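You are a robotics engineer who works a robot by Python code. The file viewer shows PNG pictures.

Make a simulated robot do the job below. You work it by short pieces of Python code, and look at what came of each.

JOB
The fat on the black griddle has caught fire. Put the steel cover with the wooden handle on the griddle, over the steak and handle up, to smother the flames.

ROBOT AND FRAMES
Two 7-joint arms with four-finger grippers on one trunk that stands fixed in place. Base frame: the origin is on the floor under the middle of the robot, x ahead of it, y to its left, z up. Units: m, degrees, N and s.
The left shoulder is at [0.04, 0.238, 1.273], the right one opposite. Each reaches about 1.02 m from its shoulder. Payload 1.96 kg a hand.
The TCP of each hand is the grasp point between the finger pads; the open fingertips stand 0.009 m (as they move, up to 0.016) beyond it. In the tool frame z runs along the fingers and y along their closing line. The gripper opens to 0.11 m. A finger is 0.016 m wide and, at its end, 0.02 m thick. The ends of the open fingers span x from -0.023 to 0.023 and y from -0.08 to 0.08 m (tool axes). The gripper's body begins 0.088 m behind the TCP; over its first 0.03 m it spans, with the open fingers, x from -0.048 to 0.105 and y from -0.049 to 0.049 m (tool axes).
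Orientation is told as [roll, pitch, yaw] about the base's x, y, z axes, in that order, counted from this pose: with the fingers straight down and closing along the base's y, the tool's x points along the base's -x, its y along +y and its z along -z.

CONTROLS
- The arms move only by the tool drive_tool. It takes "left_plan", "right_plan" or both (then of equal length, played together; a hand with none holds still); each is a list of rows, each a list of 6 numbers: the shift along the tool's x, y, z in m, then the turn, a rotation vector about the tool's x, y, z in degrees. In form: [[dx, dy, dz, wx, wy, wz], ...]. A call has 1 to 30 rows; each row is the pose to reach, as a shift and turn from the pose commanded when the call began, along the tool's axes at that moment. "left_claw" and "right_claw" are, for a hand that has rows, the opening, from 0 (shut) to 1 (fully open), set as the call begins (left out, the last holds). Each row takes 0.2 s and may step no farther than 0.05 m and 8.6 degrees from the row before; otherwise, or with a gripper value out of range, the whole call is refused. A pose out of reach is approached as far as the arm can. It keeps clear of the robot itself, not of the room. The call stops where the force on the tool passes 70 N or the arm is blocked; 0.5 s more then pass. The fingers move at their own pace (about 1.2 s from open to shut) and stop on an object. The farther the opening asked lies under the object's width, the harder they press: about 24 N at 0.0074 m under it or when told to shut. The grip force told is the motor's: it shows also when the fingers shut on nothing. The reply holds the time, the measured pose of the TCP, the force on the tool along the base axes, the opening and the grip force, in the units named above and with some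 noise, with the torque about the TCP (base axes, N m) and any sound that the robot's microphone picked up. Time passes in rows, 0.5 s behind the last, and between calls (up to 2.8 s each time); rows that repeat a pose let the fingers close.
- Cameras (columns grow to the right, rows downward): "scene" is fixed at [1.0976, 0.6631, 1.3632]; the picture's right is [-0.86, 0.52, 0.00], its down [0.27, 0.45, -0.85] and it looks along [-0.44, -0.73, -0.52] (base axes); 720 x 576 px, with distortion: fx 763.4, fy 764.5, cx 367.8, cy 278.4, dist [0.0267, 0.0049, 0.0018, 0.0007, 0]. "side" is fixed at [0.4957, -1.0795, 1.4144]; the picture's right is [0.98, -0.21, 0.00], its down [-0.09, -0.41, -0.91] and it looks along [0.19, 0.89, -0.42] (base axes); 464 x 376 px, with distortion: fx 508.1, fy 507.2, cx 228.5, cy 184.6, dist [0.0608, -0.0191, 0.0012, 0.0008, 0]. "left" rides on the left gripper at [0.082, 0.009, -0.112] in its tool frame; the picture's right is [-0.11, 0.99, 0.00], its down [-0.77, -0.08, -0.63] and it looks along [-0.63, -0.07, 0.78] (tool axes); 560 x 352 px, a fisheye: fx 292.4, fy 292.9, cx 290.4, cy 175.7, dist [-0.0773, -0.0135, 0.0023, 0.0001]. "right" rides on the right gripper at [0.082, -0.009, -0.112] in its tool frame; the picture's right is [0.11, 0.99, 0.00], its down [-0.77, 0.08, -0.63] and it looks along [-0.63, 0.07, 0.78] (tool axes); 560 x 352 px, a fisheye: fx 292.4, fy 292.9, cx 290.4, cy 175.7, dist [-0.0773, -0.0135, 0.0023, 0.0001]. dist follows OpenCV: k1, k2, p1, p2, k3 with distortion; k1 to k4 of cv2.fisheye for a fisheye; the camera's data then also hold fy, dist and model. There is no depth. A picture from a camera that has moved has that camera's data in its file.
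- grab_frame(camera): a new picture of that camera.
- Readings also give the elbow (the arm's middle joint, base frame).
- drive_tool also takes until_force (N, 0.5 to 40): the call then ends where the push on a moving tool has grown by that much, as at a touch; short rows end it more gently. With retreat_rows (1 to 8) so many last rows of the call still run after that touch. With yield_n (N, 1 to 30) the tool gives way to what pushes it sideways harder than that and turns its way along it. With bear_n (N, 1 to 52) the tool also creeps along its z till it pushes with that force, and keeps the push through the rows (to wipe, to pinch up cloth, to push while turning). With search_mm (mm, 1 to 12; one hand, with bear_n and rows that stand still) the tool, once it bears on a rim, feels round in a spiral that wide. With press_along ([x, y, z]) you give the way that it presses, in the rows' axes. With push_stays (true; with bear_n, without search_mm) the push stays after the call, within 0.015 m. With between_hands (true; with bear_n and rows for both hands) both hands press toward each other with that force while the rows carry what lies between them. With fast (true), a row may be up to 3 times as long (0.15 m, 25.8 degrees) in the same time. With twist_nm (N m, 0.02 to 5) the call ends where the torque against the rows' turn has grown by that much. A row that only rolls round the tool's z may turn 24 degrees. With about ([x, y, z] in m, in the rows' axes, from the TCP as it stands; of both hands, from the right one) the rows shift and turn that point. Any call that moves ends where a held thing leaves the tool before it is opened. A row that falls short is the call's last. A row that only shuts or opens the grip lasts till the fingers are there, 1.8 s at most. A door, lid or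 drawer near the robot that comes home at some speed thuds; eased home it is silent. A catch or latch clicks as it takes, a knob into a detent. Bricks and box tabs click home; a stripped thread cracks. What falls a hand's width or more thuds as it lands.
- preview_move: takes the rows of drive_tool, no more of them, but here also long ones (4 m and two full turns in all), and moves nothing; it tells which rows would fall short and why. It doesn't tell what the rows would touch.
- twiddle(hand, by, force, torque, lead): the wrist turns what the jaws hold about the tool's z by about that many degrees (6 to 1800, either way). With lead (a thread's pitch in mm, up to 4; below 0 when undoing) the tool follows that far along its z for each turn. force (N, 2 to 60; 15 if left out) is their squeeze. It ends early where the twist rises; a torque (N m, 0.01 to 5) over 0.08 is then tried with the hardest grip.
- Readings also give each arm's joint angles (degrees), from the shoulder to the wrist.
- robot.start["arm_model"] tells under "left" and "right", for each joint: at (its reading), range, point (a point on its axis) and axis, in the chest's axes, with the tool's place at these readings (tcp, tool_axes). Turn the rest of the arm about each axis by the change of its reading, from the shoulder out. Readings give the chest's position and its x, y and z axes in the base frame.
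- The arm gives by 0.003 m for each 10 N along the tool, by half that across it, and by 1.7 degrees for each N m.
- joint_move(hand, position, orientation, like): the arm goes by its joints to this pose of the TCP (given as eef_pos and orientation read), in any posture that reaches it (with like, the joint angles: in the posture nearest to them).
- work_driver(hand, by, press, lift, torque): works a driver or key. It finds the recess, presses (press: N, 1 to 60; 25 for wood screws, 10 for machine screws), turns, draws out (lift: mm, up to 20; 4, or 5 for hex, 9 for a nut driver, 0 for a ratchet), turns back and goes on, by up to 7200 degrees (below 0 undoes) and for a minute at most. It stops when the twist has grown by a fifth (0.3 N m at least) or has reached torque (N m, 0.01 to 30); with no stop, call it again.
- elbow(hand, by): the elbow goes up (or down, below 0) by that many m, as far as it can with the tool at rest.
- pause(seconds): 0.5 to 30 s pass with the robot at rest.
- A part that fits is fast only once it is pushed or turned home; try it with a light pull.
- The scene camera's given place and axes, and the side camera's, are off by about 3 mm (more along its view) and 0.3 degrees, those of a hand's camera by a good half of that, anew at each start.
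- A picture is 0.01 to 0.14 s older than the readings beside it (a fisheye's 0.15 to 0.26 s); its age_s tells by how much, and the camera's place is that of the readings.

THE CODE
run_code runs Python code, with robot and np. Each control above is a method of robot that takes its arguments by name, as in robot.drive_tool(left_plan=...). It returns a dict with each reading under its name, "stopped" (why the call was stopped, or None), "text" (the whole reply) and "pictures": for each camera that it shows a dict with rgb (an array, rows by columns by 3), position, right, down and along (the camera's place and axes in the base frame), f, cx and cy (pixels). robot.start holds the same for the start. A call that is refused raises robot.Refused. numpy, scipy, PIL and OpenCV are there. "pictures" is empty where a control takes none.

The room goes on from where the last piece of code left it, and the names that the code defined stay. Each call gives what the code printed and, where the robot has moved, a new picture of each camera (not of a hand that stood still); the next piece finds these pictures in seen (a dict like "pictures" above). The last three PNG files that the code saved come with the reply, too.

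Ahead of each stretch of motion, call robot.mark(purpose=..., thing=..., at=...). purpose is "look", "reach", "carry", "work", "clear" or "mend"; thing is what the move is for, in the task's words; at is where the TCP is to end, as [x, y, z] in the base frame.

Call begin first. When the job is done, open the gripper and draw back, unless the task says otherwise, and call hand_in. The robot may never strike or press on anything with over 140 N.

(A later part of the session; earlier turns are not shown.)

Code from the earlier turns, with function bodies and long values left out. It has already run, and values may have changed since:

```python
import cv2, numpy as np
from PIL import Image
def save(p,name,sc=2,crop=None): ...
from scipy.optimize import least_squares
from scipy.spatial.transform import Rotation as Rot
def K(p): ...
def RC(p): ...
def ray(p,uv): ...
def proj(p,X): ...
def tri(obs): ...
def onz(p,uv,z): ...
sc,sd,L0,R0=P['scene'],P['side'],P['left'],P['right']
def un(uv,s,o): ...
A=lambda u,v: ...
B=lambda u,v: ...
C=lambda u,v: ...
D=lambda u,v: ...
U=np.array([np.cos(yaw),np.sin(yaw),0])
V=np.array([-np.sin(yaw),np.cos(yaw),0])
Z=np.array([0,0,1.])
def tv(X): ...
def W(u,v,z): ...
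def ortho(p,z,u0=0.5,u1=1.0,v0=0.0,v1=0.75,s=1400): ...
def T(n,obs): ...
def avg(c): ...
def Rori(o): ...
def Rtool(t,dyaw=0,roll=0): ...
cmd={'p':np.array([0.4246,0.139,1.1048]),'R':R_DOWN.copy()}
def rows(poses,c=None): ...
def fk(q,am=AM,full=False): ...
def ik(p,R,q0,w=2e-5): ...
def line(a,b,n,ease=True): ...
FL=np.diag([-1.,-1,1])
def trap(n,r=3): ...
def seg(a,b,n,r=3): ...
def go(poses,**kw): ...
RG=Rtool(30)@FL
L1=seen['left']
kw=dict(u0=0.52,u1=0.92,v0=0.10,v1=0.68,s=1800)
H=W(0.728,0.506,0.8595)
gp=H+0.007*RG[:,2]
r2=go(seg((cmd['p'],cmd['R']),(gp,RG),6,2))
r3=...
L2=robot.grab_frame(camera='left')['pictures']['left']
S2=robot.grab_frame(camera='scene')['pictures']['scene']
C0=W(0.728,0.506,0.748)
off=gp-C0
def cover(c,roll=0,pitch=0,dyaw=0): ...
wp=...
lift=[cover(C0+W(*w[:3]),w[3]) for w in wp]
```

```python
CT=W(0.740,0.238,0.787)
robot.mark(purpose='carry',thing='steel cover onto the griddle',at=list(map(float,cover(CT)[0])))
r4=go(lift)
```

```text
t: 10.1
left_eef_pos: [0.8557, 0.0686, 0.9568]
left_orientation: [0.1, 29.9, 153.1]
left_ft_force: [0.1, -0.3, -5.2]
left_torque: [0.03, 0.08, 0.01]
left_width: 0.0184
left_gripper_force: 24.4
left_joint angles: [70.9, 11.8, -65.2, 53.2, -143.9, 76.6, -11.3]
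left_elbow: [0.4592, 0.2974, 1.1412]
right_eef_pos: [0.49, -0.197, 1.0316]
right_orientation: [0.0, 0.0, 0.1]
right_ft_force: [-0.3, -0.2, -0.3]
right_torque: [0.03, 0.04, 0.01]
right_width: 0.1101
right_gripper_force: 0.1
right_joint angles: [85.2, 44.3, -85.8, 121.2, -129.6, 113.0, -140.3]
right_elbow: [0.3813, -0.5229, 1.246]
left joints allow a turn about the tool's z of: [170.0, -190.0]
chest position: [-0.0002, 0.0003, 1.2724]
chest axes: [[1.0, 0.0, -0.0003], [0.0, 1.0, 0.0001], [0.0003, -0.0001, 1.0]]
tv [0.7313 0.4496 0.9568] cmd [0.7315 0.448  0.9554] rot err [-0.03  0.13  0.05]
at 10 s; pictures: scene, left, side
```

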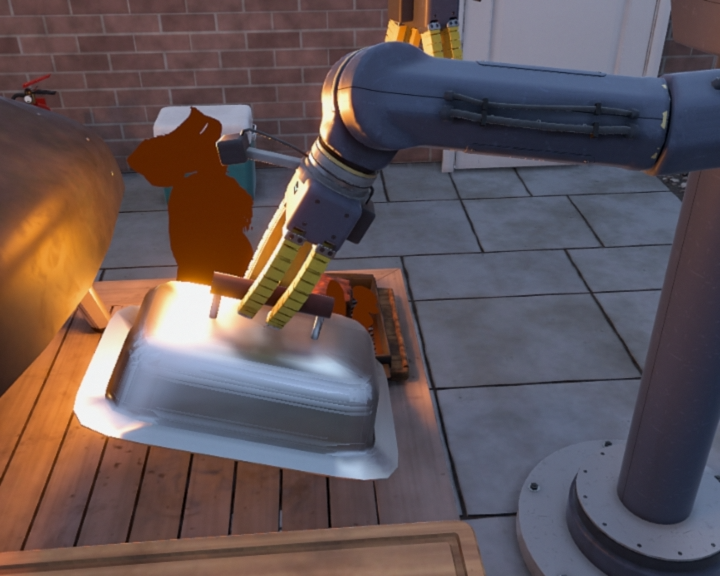

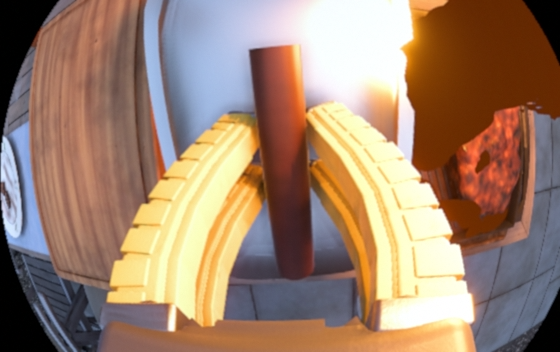

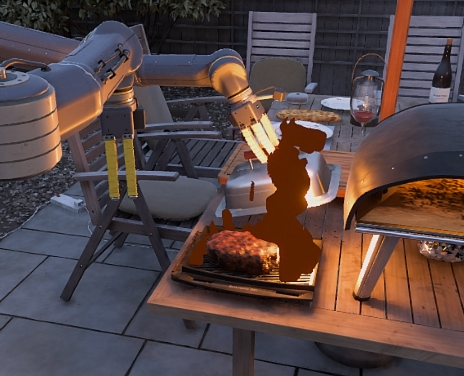

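```python
L3=robot.grab_frame(camera='left')['pictures']['left'];S3=robot.grab_frame(camera='scene')['pictures']['scene'];D3=robot.grab_frame(camera='side')['pictures']['side']
save(L3,'a.png',3,(120,0,480,340));save(S3,'b.png',4,(60,240,420,500));save(D3,'c.png',8,(200,110,360,250))
```

```text
at 10 s; pictures: a.png, b.png, c.png
```

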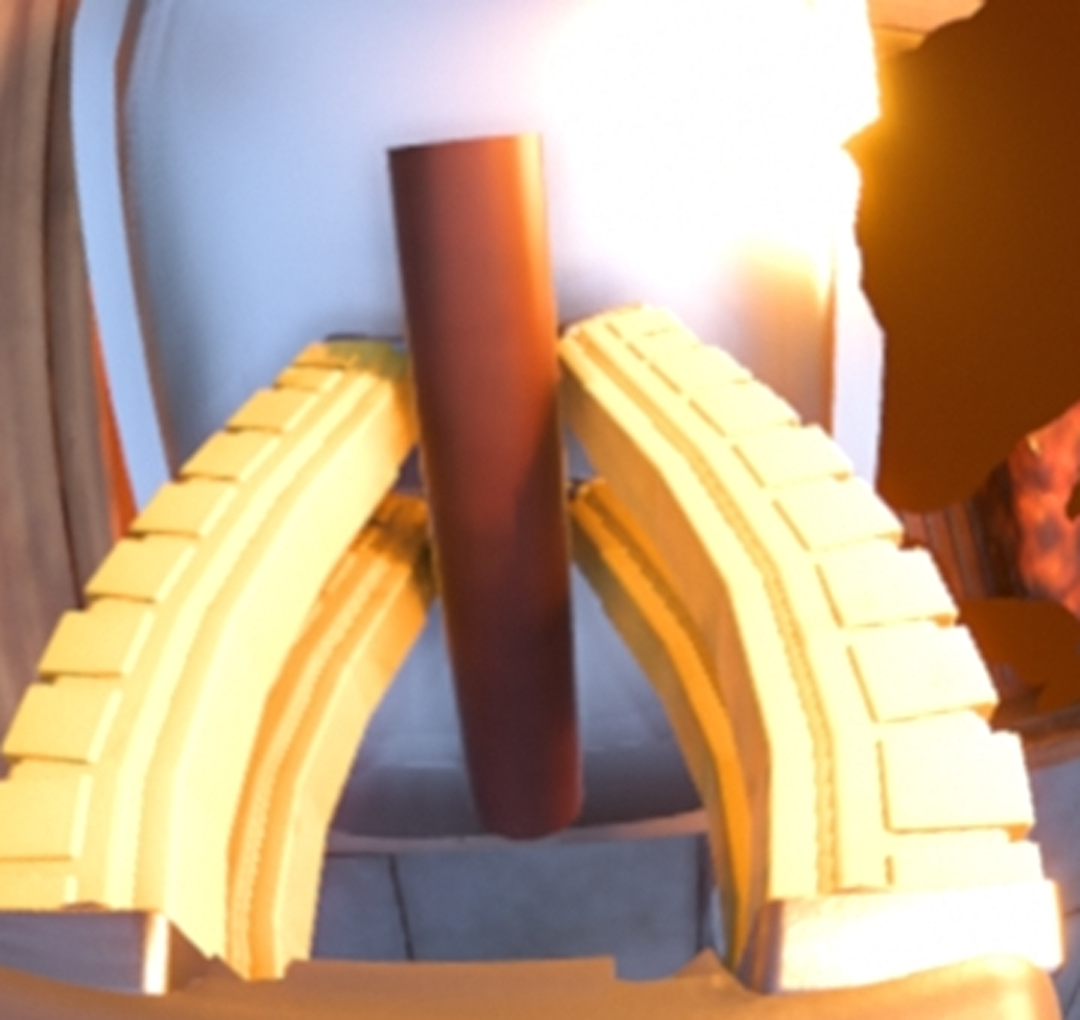

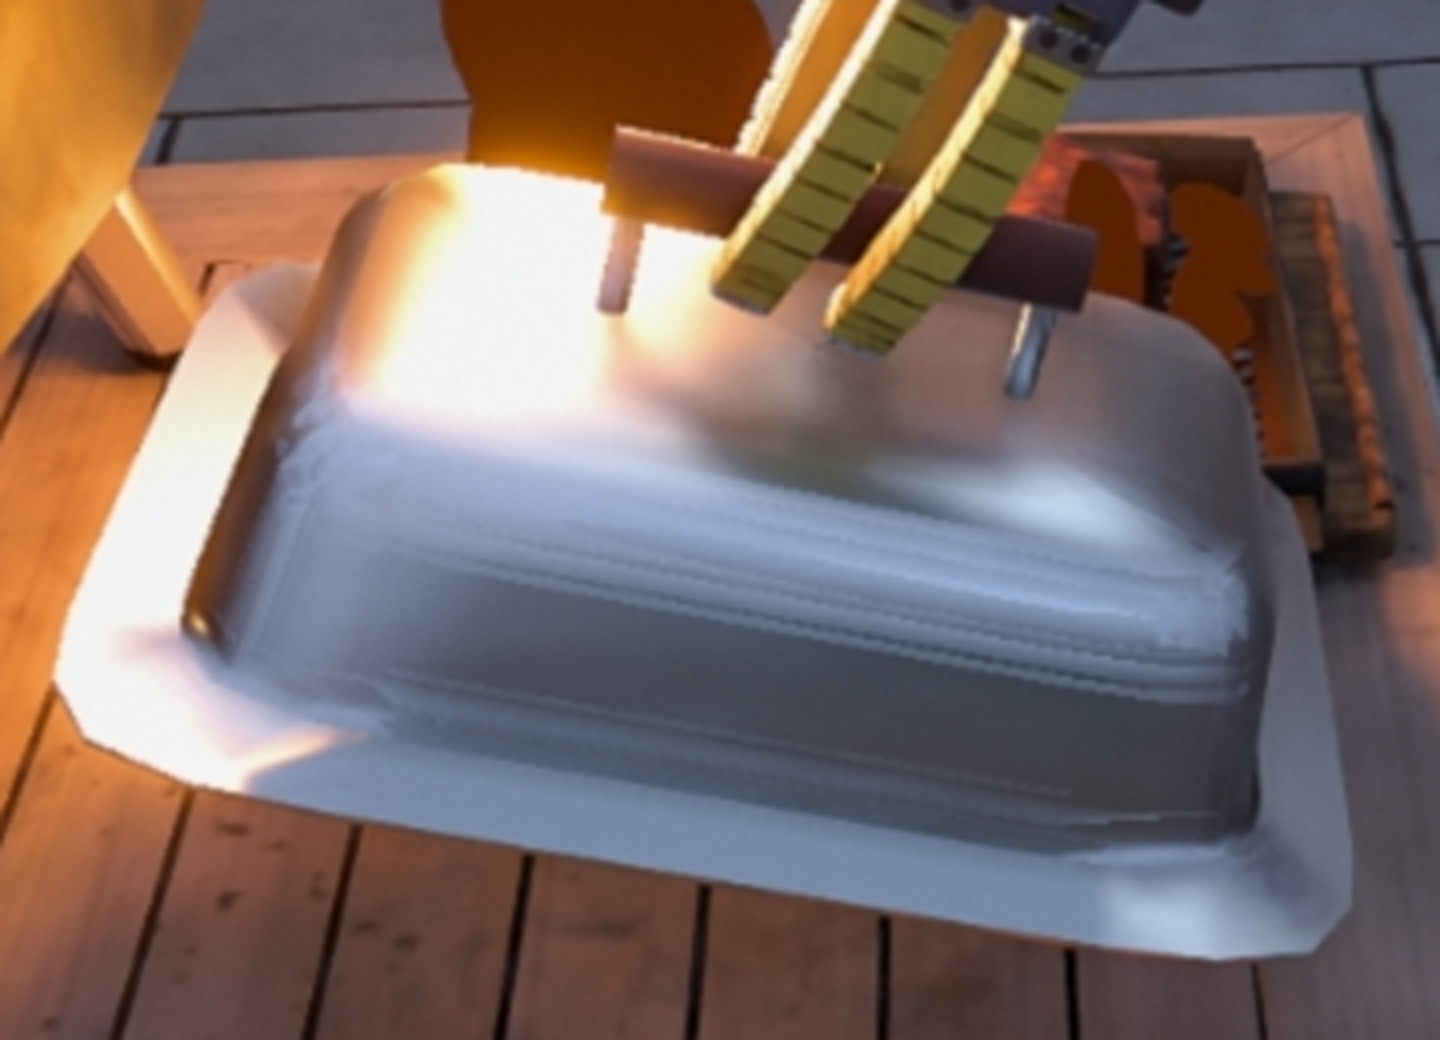

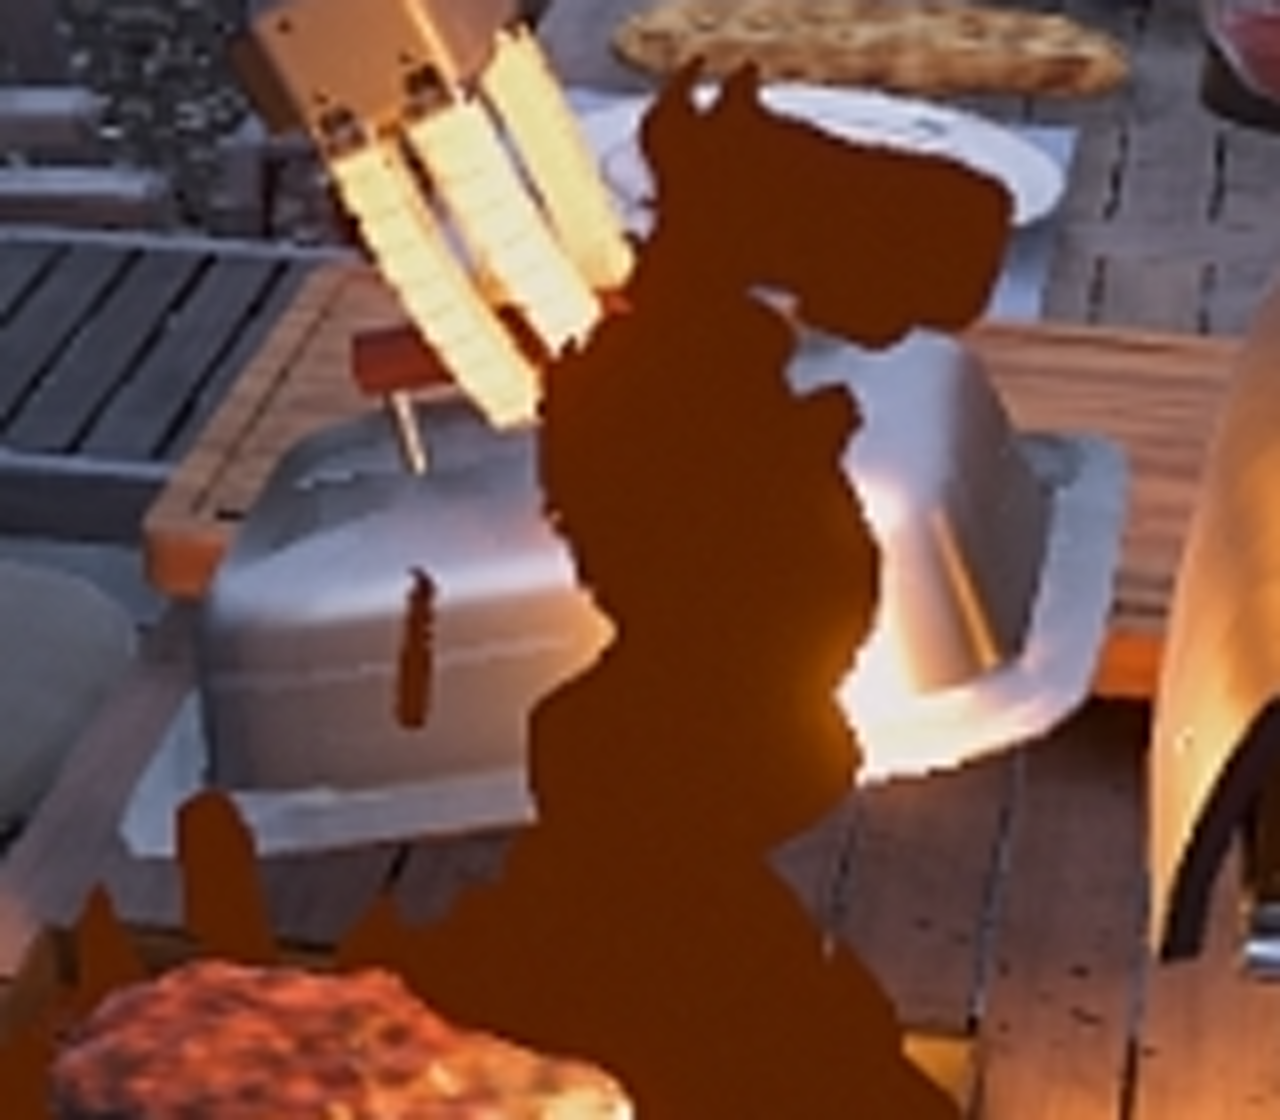

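```python
E=lambda u,v:un((u,v),3,(120,0));Fs=lambda u,v:un((u,v),4,(60,240));Gd=lambda u,v:un((u,v),8,(200,110));Hs=lambda u,v:un((u,v),6,(190,340))
n0=T('near before',[(L2,E(531,878)),(S2,Hs(884,388))]);f0=T('far before',[(L2,E(457,146)),(S2,Hs(149,425))])
n1=T('near now',[(L3,E(529,805)),(S3,Fs(1091,271)),(D3,Gd(356,367))]);f1=T('far now',[(L3,E(465,143)),(S3,Fs(610,169))])
for n,f,r in((n0,f0,r3),(n1,f1,r4)):
    d=tv(f-n);print('len',np.linalg.norm(d),'pitch',np.degrees(np.arctan2(d[2],d[0])),'yaw',np.degrees(np.arctan2(d[1],d[0])),'mid-tcp',tv((n+f)/2-np.array(r['left_eef_pos'])))
def outline(a=0.158,b=0.117,rc=0.04):
    pts=[]
    for k,(sx,sy) in enumerate([(1,1),(-1,1),(-1,-1),(1,-1)]):
        for th in np.radians(np.arange(0,91,30)+90*k): pts.append([sx*(a-rc)+rc*np.cos(th),sy*(b-rc)+rc*np.sin(th),0])
    pts=np.array(pts+[pts[0]]);return np.vstack([np.linspace(pts[i],pts[i+1],12,endpoint=False) for i in range(len(pts)-1)]+[pts[:1]])
BT=np.stack([U,V,Z],1)
def cw(x,pts): return (Rot.from_euler('xyz',x[3:6],degrees=True).apply(pts)+x[:3])@BT.T
def pd(poly,q):
    a,b=poly[:-1],poly[1:];d=b-a;t=np.clip(((q-a)*d).sum(1)/(d*d).sum(1),0,1);e=q-(a+t[:,None]*d);n=np.linalg.norm(e,axis=1);i=n.argmin();return n[i]*np.sign(d[i,0]*e[i,1]-d[i,1]*e[i,0])
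edge=[(S3,[Fs(*q) for q in [(400,832),(700,884),(1000,935),(120,505),(165,385),(1325,630),(1340,730)]]),(D3,[Gd(*q) for q in [(300,848),(500,826),(900,778),(1120,540),(1095,650),(160,735)]]),(L3,[E(*q) for q in [(72,120),(95,330),(130,490),(420,853),(660,842),(882,400)]])]
pt=[(L3,E(529,805),0),(S3,Fs(1091,271),0),(D3,Gd(356,367),0),(L3,E(465,143),1),(S3,Fs(610,169),1)]
def res(x):
    o=cw(x,outline(x[6],x[7]));hp=cw(x,np.array([[-x[9],0,x[8]],[x[9],0,x[8]]]))
    r=[]
    for p,qs in edge:
        po=proj(p,o);r+=[pd(po,np.array(q))*(0.5 if p is L3 else 1) for q in qs]
    for p,q,i in pt: r+=list((proj(p,hp[i])[0]-q)*(0.5 if p is L3 else 1))
    return np.array(r)
s=least_squares(res,[0.755,0.45,0.85,0,-14,0,0.158,0.117,0.111,0.061],x_scale=[.001]*3+[1]*3+[.001]*4);print(s.x.round(4),s.fun.round(1));X3=s.x
def draw(p,x,name,k,crop):
    im=cv2.resize(p['rgb'][crop[1]:crop[3],crop[0]:crop[2]],None,fx=k,fy=k,interpolation=cv2.INTER_CUBIC)
    q=(proj(p,cw(x,outline(x[6],x[7])))-crop[:2]+.5)*k-.5
    cv2.polylines(im,[q.round().astype(np.int32)],True,(0,255,0),1);Image.fromarray(im).save(name)
draw(S3,X3,'a.png',3,(60,240,420,500));draw(D3,X3,'b.png',6,(200,110,360,250))
```

```text
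near before [0.8239 0.1507 0.8607] [0.6657 0.5083 0.8607] [array([0.2, 0.4]), array([-0.2,  0.2])]
far before [0.9316 0.0968 0.8618] [0.7861 0.5092 0.8618] [array([0.1, 1.6]), array([-0.8, -0.2])]
near now [0.798  0.1009 0.9375] [0.6652 0.4522 0.9375] [array([2.1, 3.1]), array([1.1, 0.8]), array([1.1, 0.1])]
far now [0.9026 0.0458 0.9734] [0.7834 0.4506 0.9734] [array([0.4, 3.5]), array([-1.6, -0.4])]
len 0.12040838841210356 pitch 0.5234518602049231 yaw 0.42828273373241477 mid-tcp [-0.0063  0.0025  0.007 ]
len 0.1235419361998184 pitch 16.894716399433037 yaw -0.7755300222620458 mid-tcp [-0.007   0.0018 -0.0013]
[  0.7541   0.457    0.8522   3.0905 -15.4089  -1.7464   0.1587   0.1193
   0.1079   0.0608] [-0.2  0.6  1.  -0.5  1.8 -3.  -2.8  0.9  1.   0.6 -0.9 -1.4 -0.5 -0.5
 -0.3 -0.8  6.9  7.9 -1.8 -0.5  1.4 -0.4 -0.1  1.9 -0.9  0.7  1.5 -2.
  0.5]
at 10 s; pictures: a.png, b.png
```

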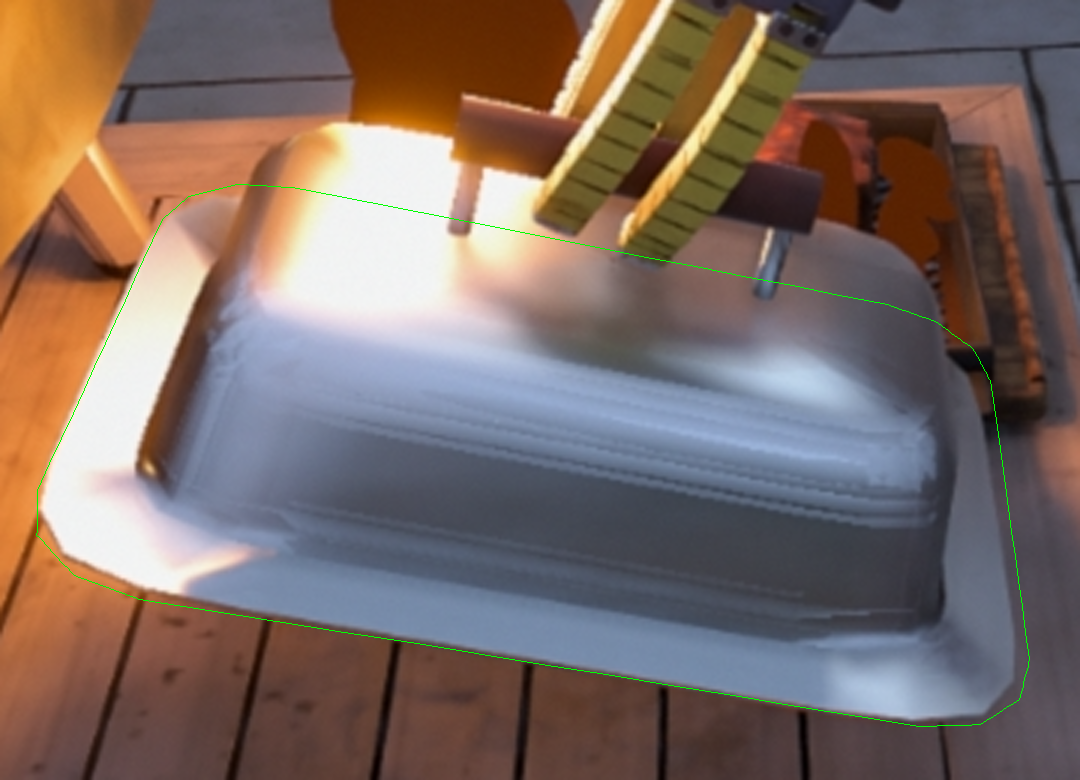

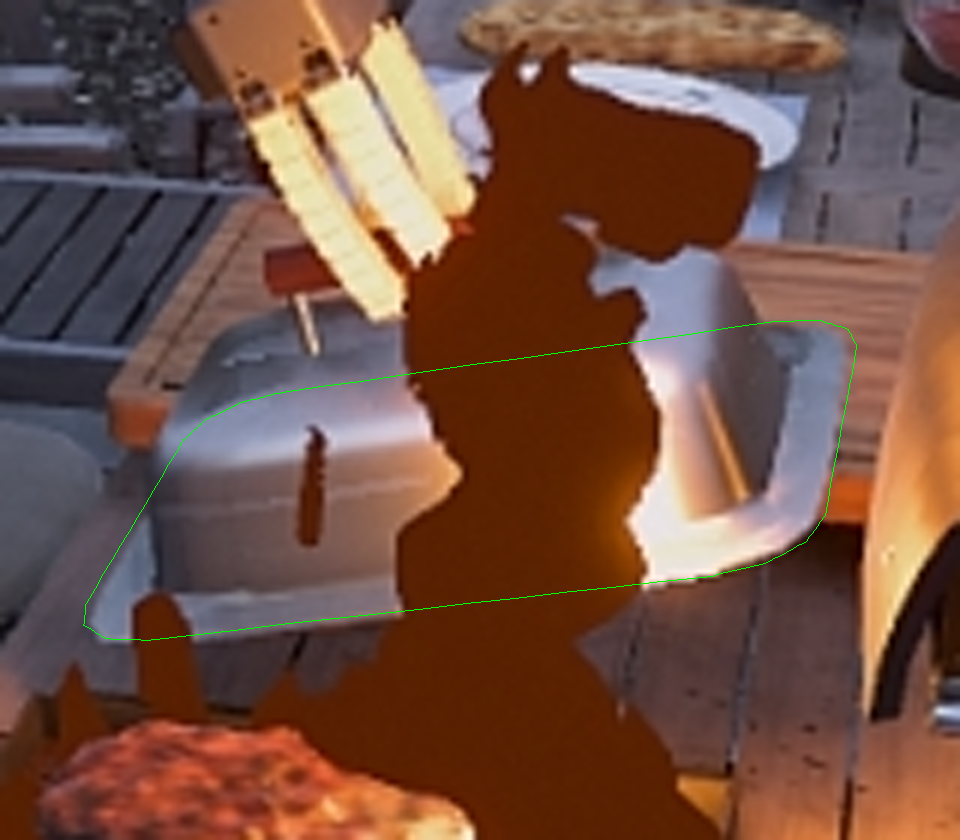

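```python
edge[2]=(L3,[E(*q) for q in [(72,120),(95,330),(130,490)]])
s=least_squares(res,X3,x_scale=[.001]*3+[1]*3+[.001]*4);print(s.x.round(4),s.fun.round(1));X3=s.x
a=tv(cmd['p']);ps=[]
n=14
for i,s_ in enumerate(trap(n,4)):
    up=np.sin(min(1,(i+1)/4)*np.pi/2)**2
    ps.append((W(a[0]-0.0065*up,a[1]+(0.236-a[1])*s_,a[2]+0.03*up),Rtool(30-13*s_)@FL))
pv=robot.preview_move(left_plan=rows(ps+[(W(0.747,0.236,0.892),ps[-1][1])]))['text'];print(pv)
if 'every row' in pv:
    robot.mark(purpose='carry',thing='steel cover onto the griddle',at=list(map(float,W(0.745,0.236,0.893))))
    r5=go(ps)
```

```text
[  0.7552   0.4552   0.8521   2.4364 -16.2726  -1.2714   0.1574   0.1203
   0.1079   0.0611] [-0.4  0.   0.1 -0.6  1.2 -0.1  0.1  0.1  0.6  1.2 -0.5 -1.2  0.8 -0.5
  0.2  0.   0.5  1.2 -0.   0.4  1.6 -0.3  0.9  1.7 -1.7 -0.1]
every row is in reach
t: 13.2
left_eef_pos: [0.7537, -0.1195, 0.9845]
left_orientation: [0.0, 17.2, 153.1]
left_ft_force: [0.2, 0.4, -5.5]
left_torque: [-0.03, 0.06, -0.02]
left_width: 0.0184
left_gripper_force: 24.5
left_joint angles: [78.8, -3.8, -78.4, 53.2, -142.5, 93.1, 1.4]
left_elbow: [0.4726, 0.1766, 1.1938]
right_eef_pos: [0.4899, -0.197, 1.0317]
right_orientation: [0.0, 0.0, 0.1]
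right_ft_force: [-0.4, -1.2, 0.1]
right_torque: [0.01, 0.01, -0.01]
right_width: 0.1101
right_gripper_force: 0.1
right_joint angles: [85.2, 44.3, -85.8, 121.2, -129.6, 113.0, -140.3]
right_elbow: [0.3813, -0.5229, 1.246]
left joints allow a turn about the tool's z of: [180.0, -180.0]
chest position: [-0.0003, 0.0003, 1.2724]
chest axes: [[1.0, 0.0, -0.0002], [0.0, 1.0, 0.0001], [0.0002, -0.0001, 1.0]]
tv [0.7258 0.2357 0.9845] cmd [0.725  0.236  0.9854] rot err [-0.09 -0.18  0.1 ]
at 13 s; pictures: scene, left, side
```

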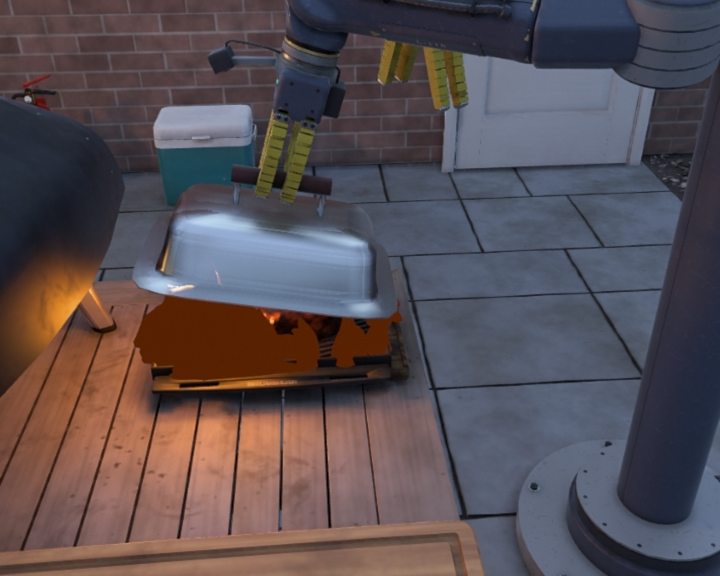

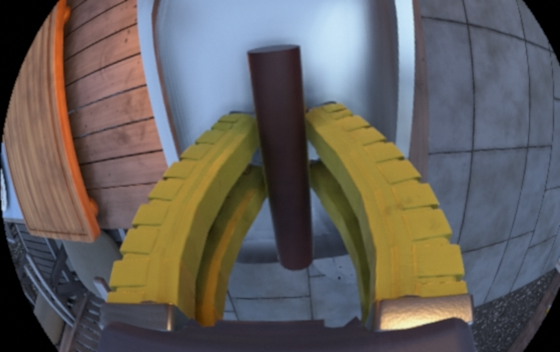

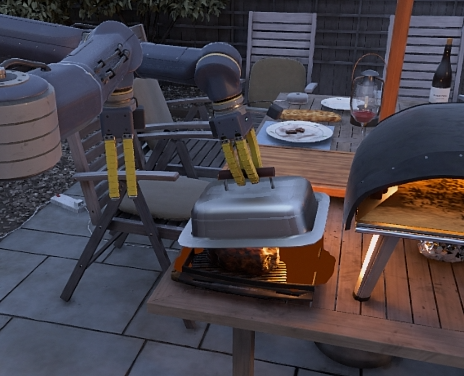

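```python
L4,S4,D4=seen['left'],seen['scene'],seen['side']
save(L4,'a.png',3,(120,0,480,340));save(S4,'b.png',4,(110,140,430,410));save(D4,'c.png',7,(160,150,350,320))
```

```text
at 13 s; pictures: a.png, b.png, c.png
```

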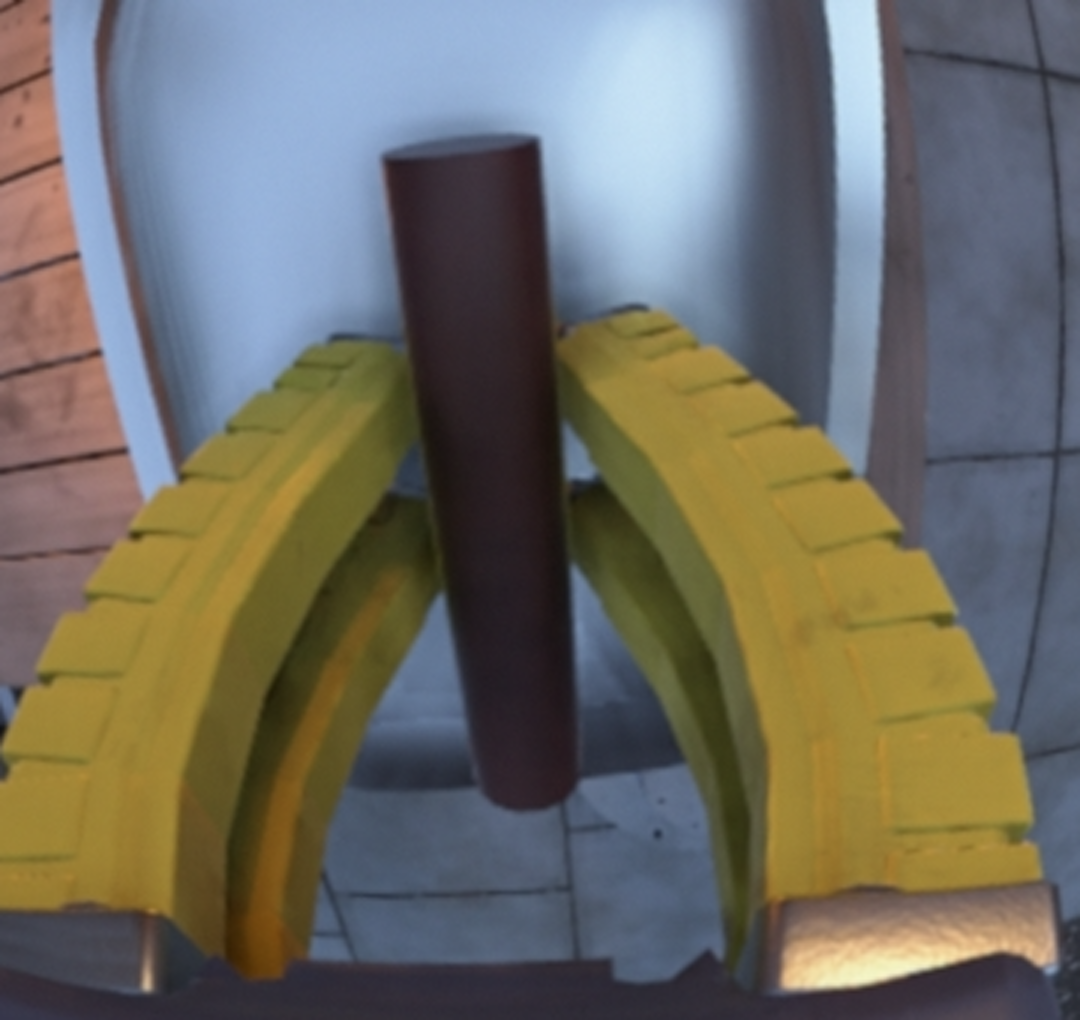

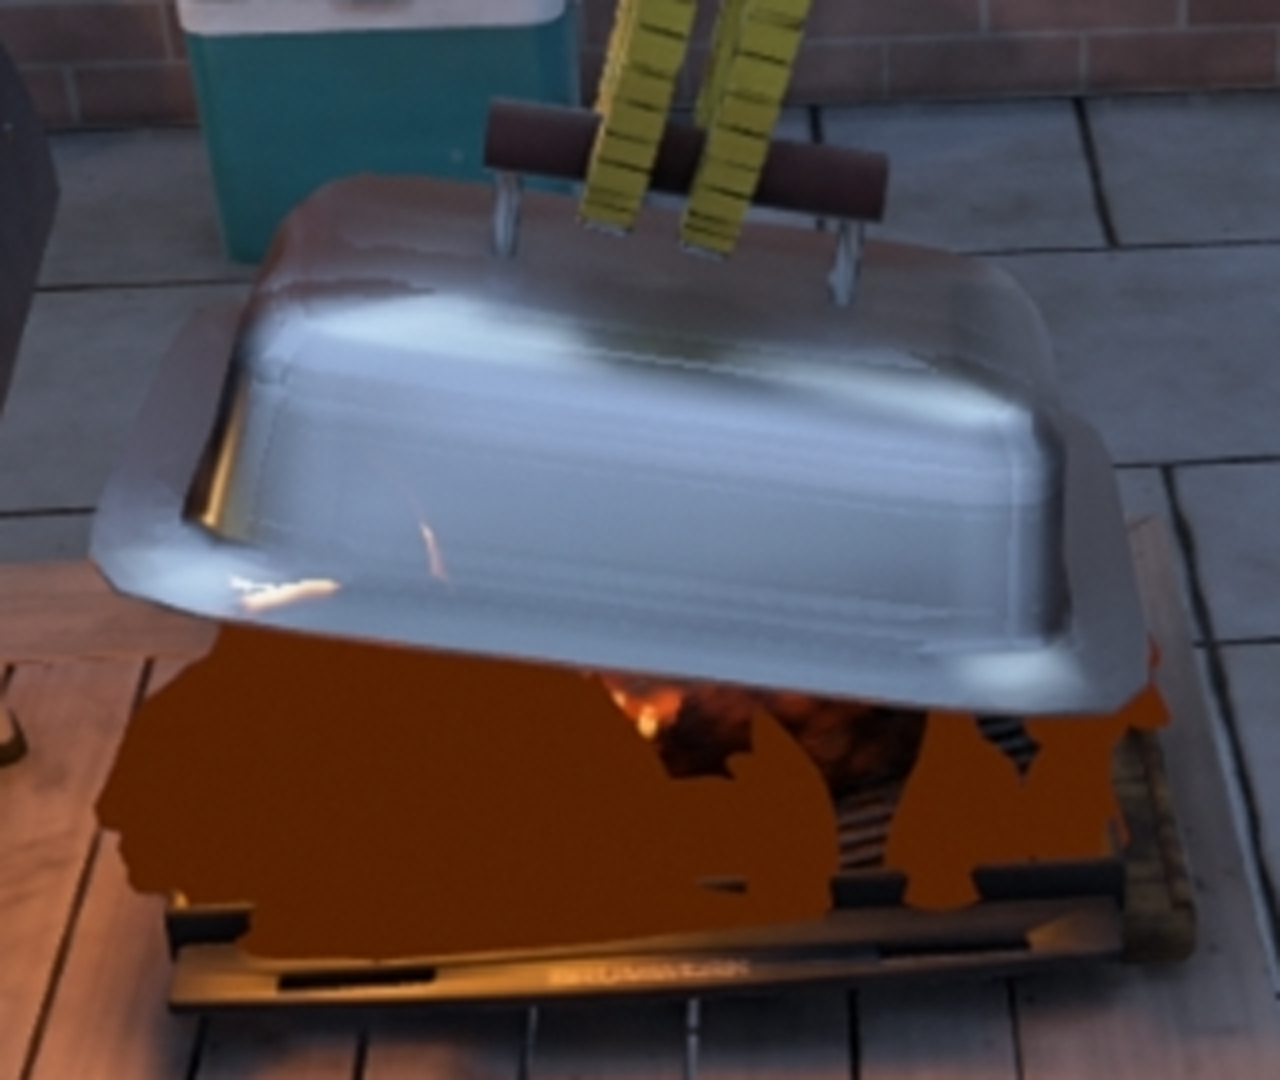

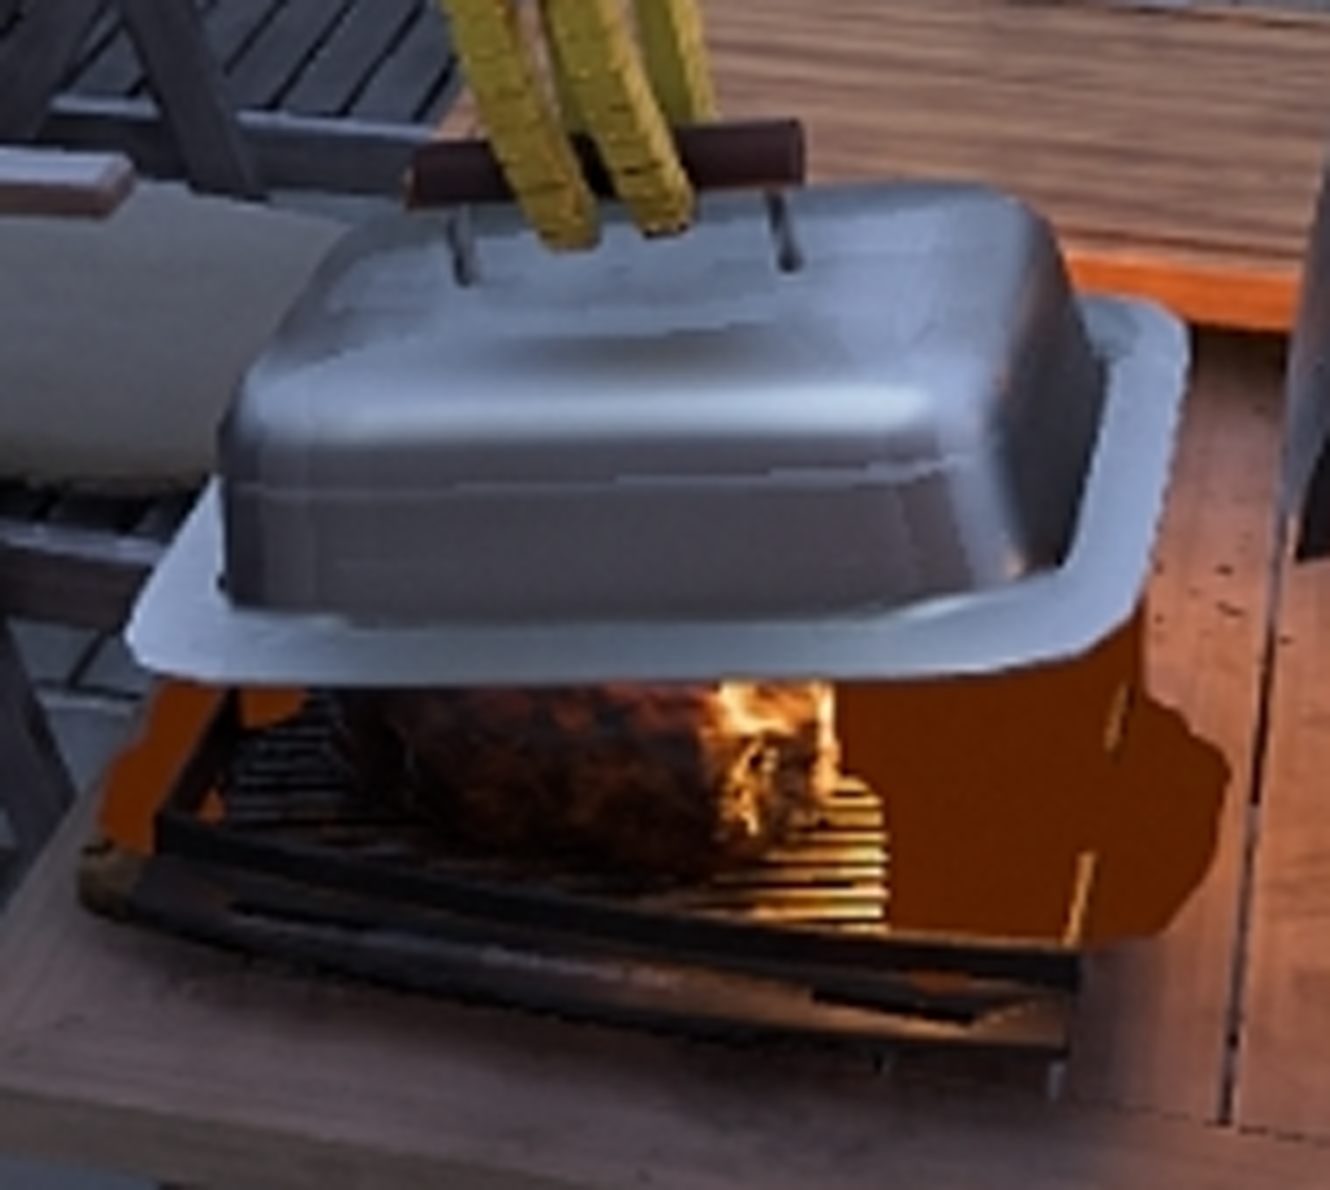

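```python
Fs=lambda u,v:un((u,v),4,(110,140));Gd=lambda u,v:un((u,v),7,(160,150))
edge=[(S4,[Fs(*q) for q in [(300,633),(600,670),(900,705),(115,470),(160,370),(1122,505),(1140,610)]]),(D4,[Gd(*q) for q in [(300,686),(600,683),(900,679),(1183,410),(1152,560),(165,565),(205,495)]]),(L4,[E(*q) for q in [(55,100),(88,300),(135,470),(884,100),(882,300),(868,460)]])]
pt=[(L4,E(527,783),0),(S4,Fs(886,188),0),(D4,Gd(411,177),0),(L4,E(461,149),1),(S4,Fs(488,133),1),(D4,Gd(800,151),1)]
s=least_squares(res,[0.74,0.24,0.875,0,-9,0,0.158,0.117,0.111,0.061],x_scale=[.001]*3+[1]*3+[.001]*4);print(s.x.round(4),s.fun.round(1));X4=s.x
hm=tv(cw(X4,np.array([[0,0,X4[8]]]))[0]);print('handle mid',hm,hm-tv(r5['left_eef_pos']))
# with the fixed cameras only, like the griddle
e_,p_=edge,pt;edge=edge[:2];pt=[q for q in pt if q[0] is not L4]
s=least_squares(res,X4,x_scale=[.001]*3+[1]*3+[.001]*4);print(s.x.round(4),s.fun.round(1));edge,pt=e_,p_
T('g u-v-',[(sc,A(820,133)),(D4,Gd(156,815))]);T('g u+v-',[(sc,A(224,170)),(D4,Gd(1081,952))]);T('g u+v+',[(sc,A(155,412)),(sd,B(912,545))]);T('g u-v+',[(sc,A(873,376)),(sd,B(333,478))])
print(tv(onz(D4,Gd(620,905),0.787)),tv(onz(sc,A(515,396),0.787)))
xt=np.r_[0.740,0.237,0.788,0,0,0.8,X4[6:]]
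draw(sc,xt,'a.png',4,(110,230,430,420));draw(sd,xt,'b.png',7,(160,200,350,320));draw(R0,xt,'c.png',4,(190,60,440,300))
```

```text
[  0.7384   0.2452   0.8754   3.1724 -10.2389  -1.3328   0.1571   0.1174
   0.1105   0.0614] [-0.2  0.  -0.3  0.3  0.4 -0.4 -0.8  0.7  0.6  0.4 -0.2 -0.4  0.6  1.2
 -0.3  0.4 -0.4 -0.2  0.1  0.2  0.5 -0.6  1.5  0.2  2.3 -0.6  0.3  0.6
 -1.1 -0.7  1.8 -0.1]
handle mid [0.7186 0.2395 0.984 ] [-0.0072  0.0038 -0.0005]
[  0.738    0.2405   0.8773   2.0799 -10.4851  -1.0543   0.1565   0.1217
   0.1075   0.0604] [-0.   0.2 -0.2  0.3 -0.2 -0.4 -0.6 -0.1  0.1  0.1  0.4  0.2  0.2  1.
  0.8  0.1  2.3  0.4  0.2 -0.8  1.   0.6]
g u-v- [ 0.5982 -0.1448  0.7884] [0.5987 0.1426 0.7884] [array([ 1.3, -0.6]), array([0.9, 0.3])]
g u+v- [ 0.8557 -0.2667  0.7846] [0.8835 0.1508 0.7846] [array([ 0.9, -0. ]), array([ 0.7, -0. ])]
g u+v+ [ 0.9412 -0.0981  0.7882] [0.8832 0.3399 0.7882] [array([ 1.5, -0. ]), array([ 0.8, -0. ])]
g u-v+ [0.6808 0.0287 0.7861] [0.5936 0.3346 0.7861] [array([ 0.1, -0.1]), array([0.1, 0. ])]
[0.7464 0.1351 0.787 ] [0.7409 0.3387 0.787 ]
at 13 s; pictures: a.png, b.png, c.png
```

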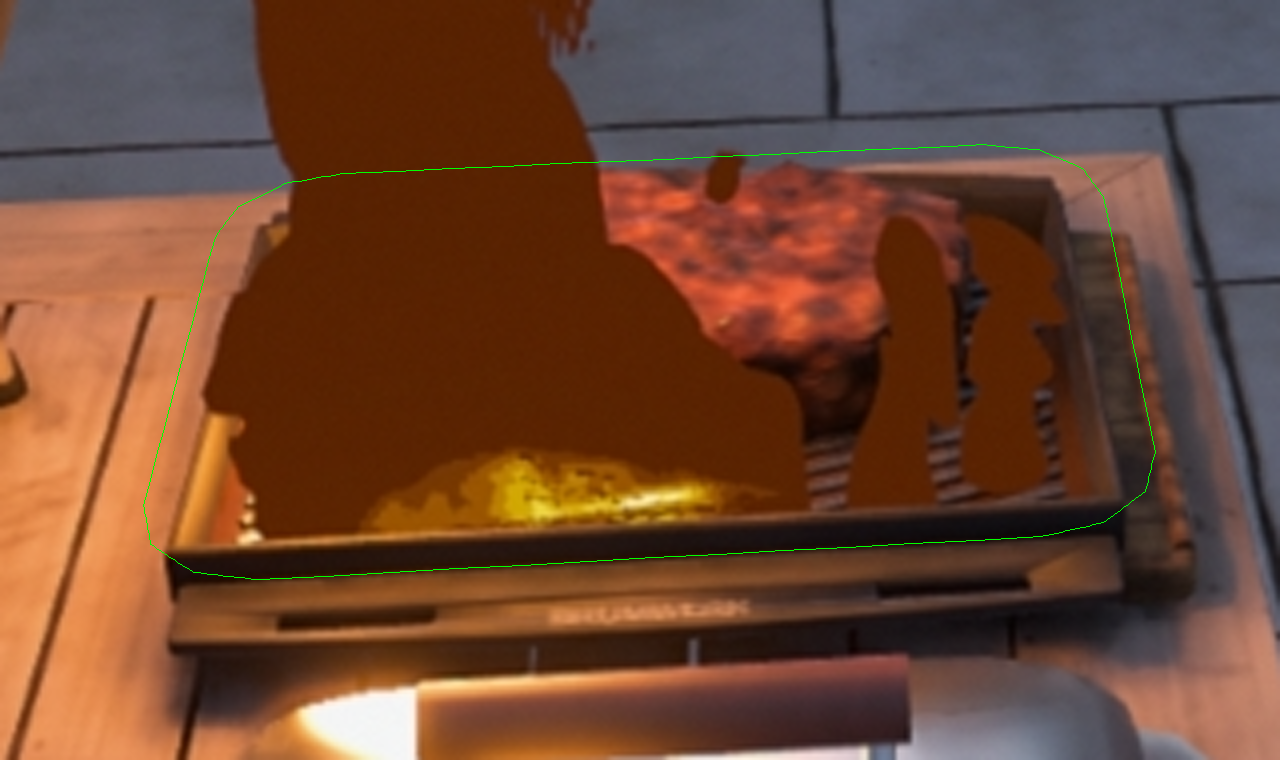

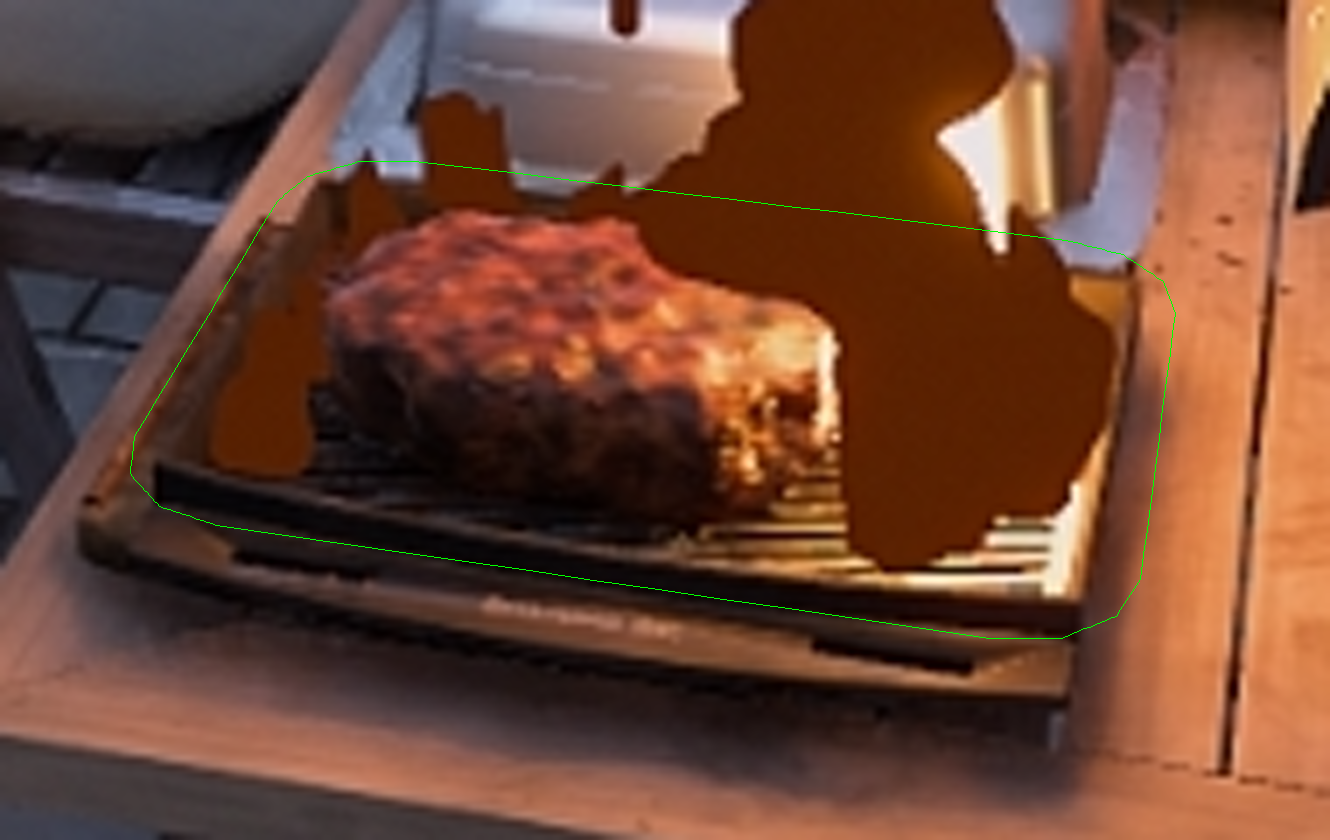

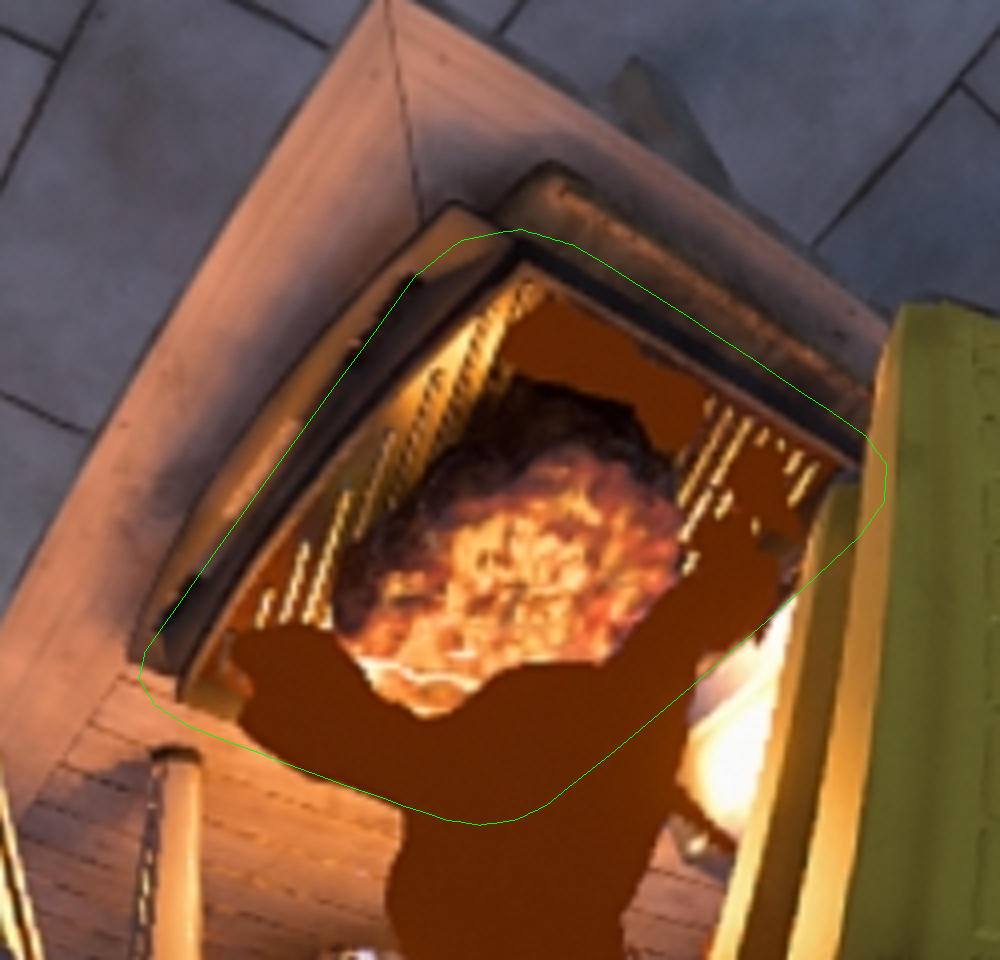

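```python
RP=Rtool(17,dyaw=1.9,roll=-2)@FL
p1=W(0.7252,0.238,0.925)
down=seg((cmd['p'],cmd['R']),(p1,RP),6,2)
arc=[(W(u,0.238,z),RP) for u,z in [(0.7257,0.920),(0.730,0.9155),(0.7342,0.9108),(0.7382,0.906),(0.7418,0.9013),(0.7446,0.8975),(0.7462,0.895),(0.7468,0.8935)]]
pv=robot.preview_move(left_plan=rows(down+arc+[(W(0.747,0.238,0.885),RP)]))['text'];print(pv)
if 'every row' in pv:
    robot.mark(purpose='carry',thing='steel cover onto the griddle',at=list(map(float,arc[-1][0])))
    r6=go(down+arc)
```

```text
every row is in reach
t: 16.4
left_eef_pos: [0.774, -0.1261, 0.8959]
left_orientation: [2.2, 17.1, 155.6]
left_ft_force: [-0.8, -0.3, -2.4]
left_torque: [-0.01, 0.0, -0.05]
left_width: 0.0181
left_gripper_force: 23.9
left_joint angles: [73.2, -10.1, -78.4, 35.8, -138.6, 80.8, -1.6]
left_elbow: [0.4528, 0.1303, 1.1547]
right_eef_pos: [0.4898, -0.1969, 1.0317]
right_orientation: [0.0, 0.0, 0.1]
right_ft_force: [-0.1, 0.5, -0.7]
right_torque: [0.0, 0.0, -0.01]
right_width: 0.1101
right_gripper_force: 0.0
right_joint angles: [85.2, 44.3, -85.8, 121.2, -129.6, 113.0, -140.3]
right_elbow: [0.3813, -0.5229, 1.246]
left joints allow a turn about the tool's z of: [170.0, -180.0]
chest position: [-0.0004, 0.0004, 1.2724]
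chest axes: [[1.0, 0.0, -0.0001], [0.0, 1.0, 0.0], [0.0001, 0.0, 1.0]]
tv [0.7469 0.239  0.8959] cmd [0.7468 0.238  0.8935] rot err [-0.14 -0.06  0.06]
at 16 s; pictures: scene, left, side
```

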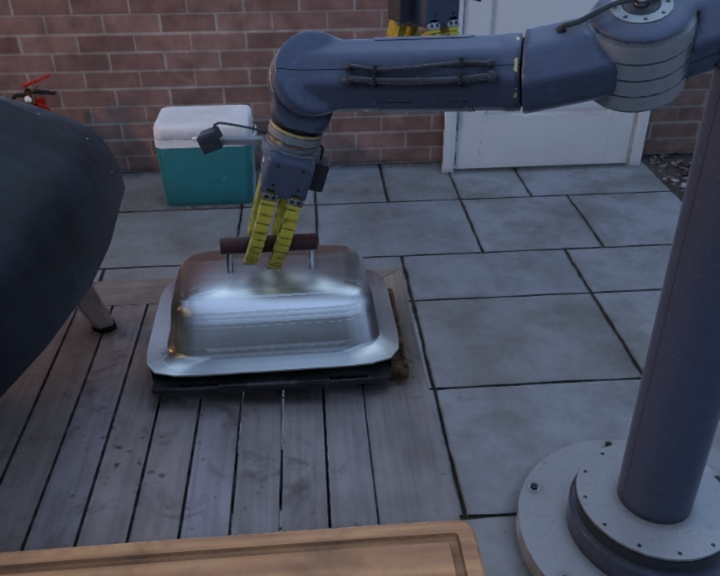

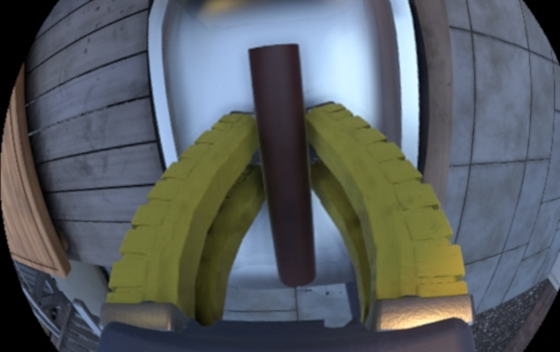

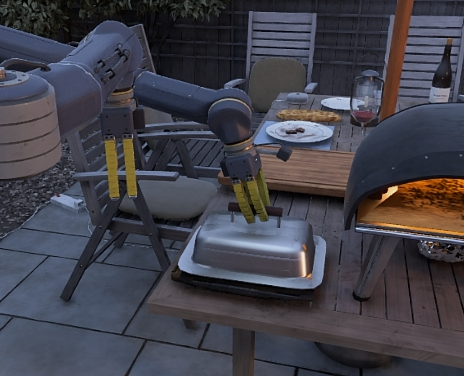

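```python
L5,S5,D5=seen['left'],seen['scene'],seen['side'];R5=robot.grab_frame(camera='right')['pictures']['right']
xt=np.r_[0.740,0.239,0.788,0,0,0.8,X4[6:]]
draw(S5,xt,'a.png',4,(110,210,430,420));draw(D5,xt,'b.png',7,(160,180,350,320));draw(R5,xt,'c.png',4,(190,60,440,330))
```

```text
at 16 s; pictures: a.png, b.png, c.png
```

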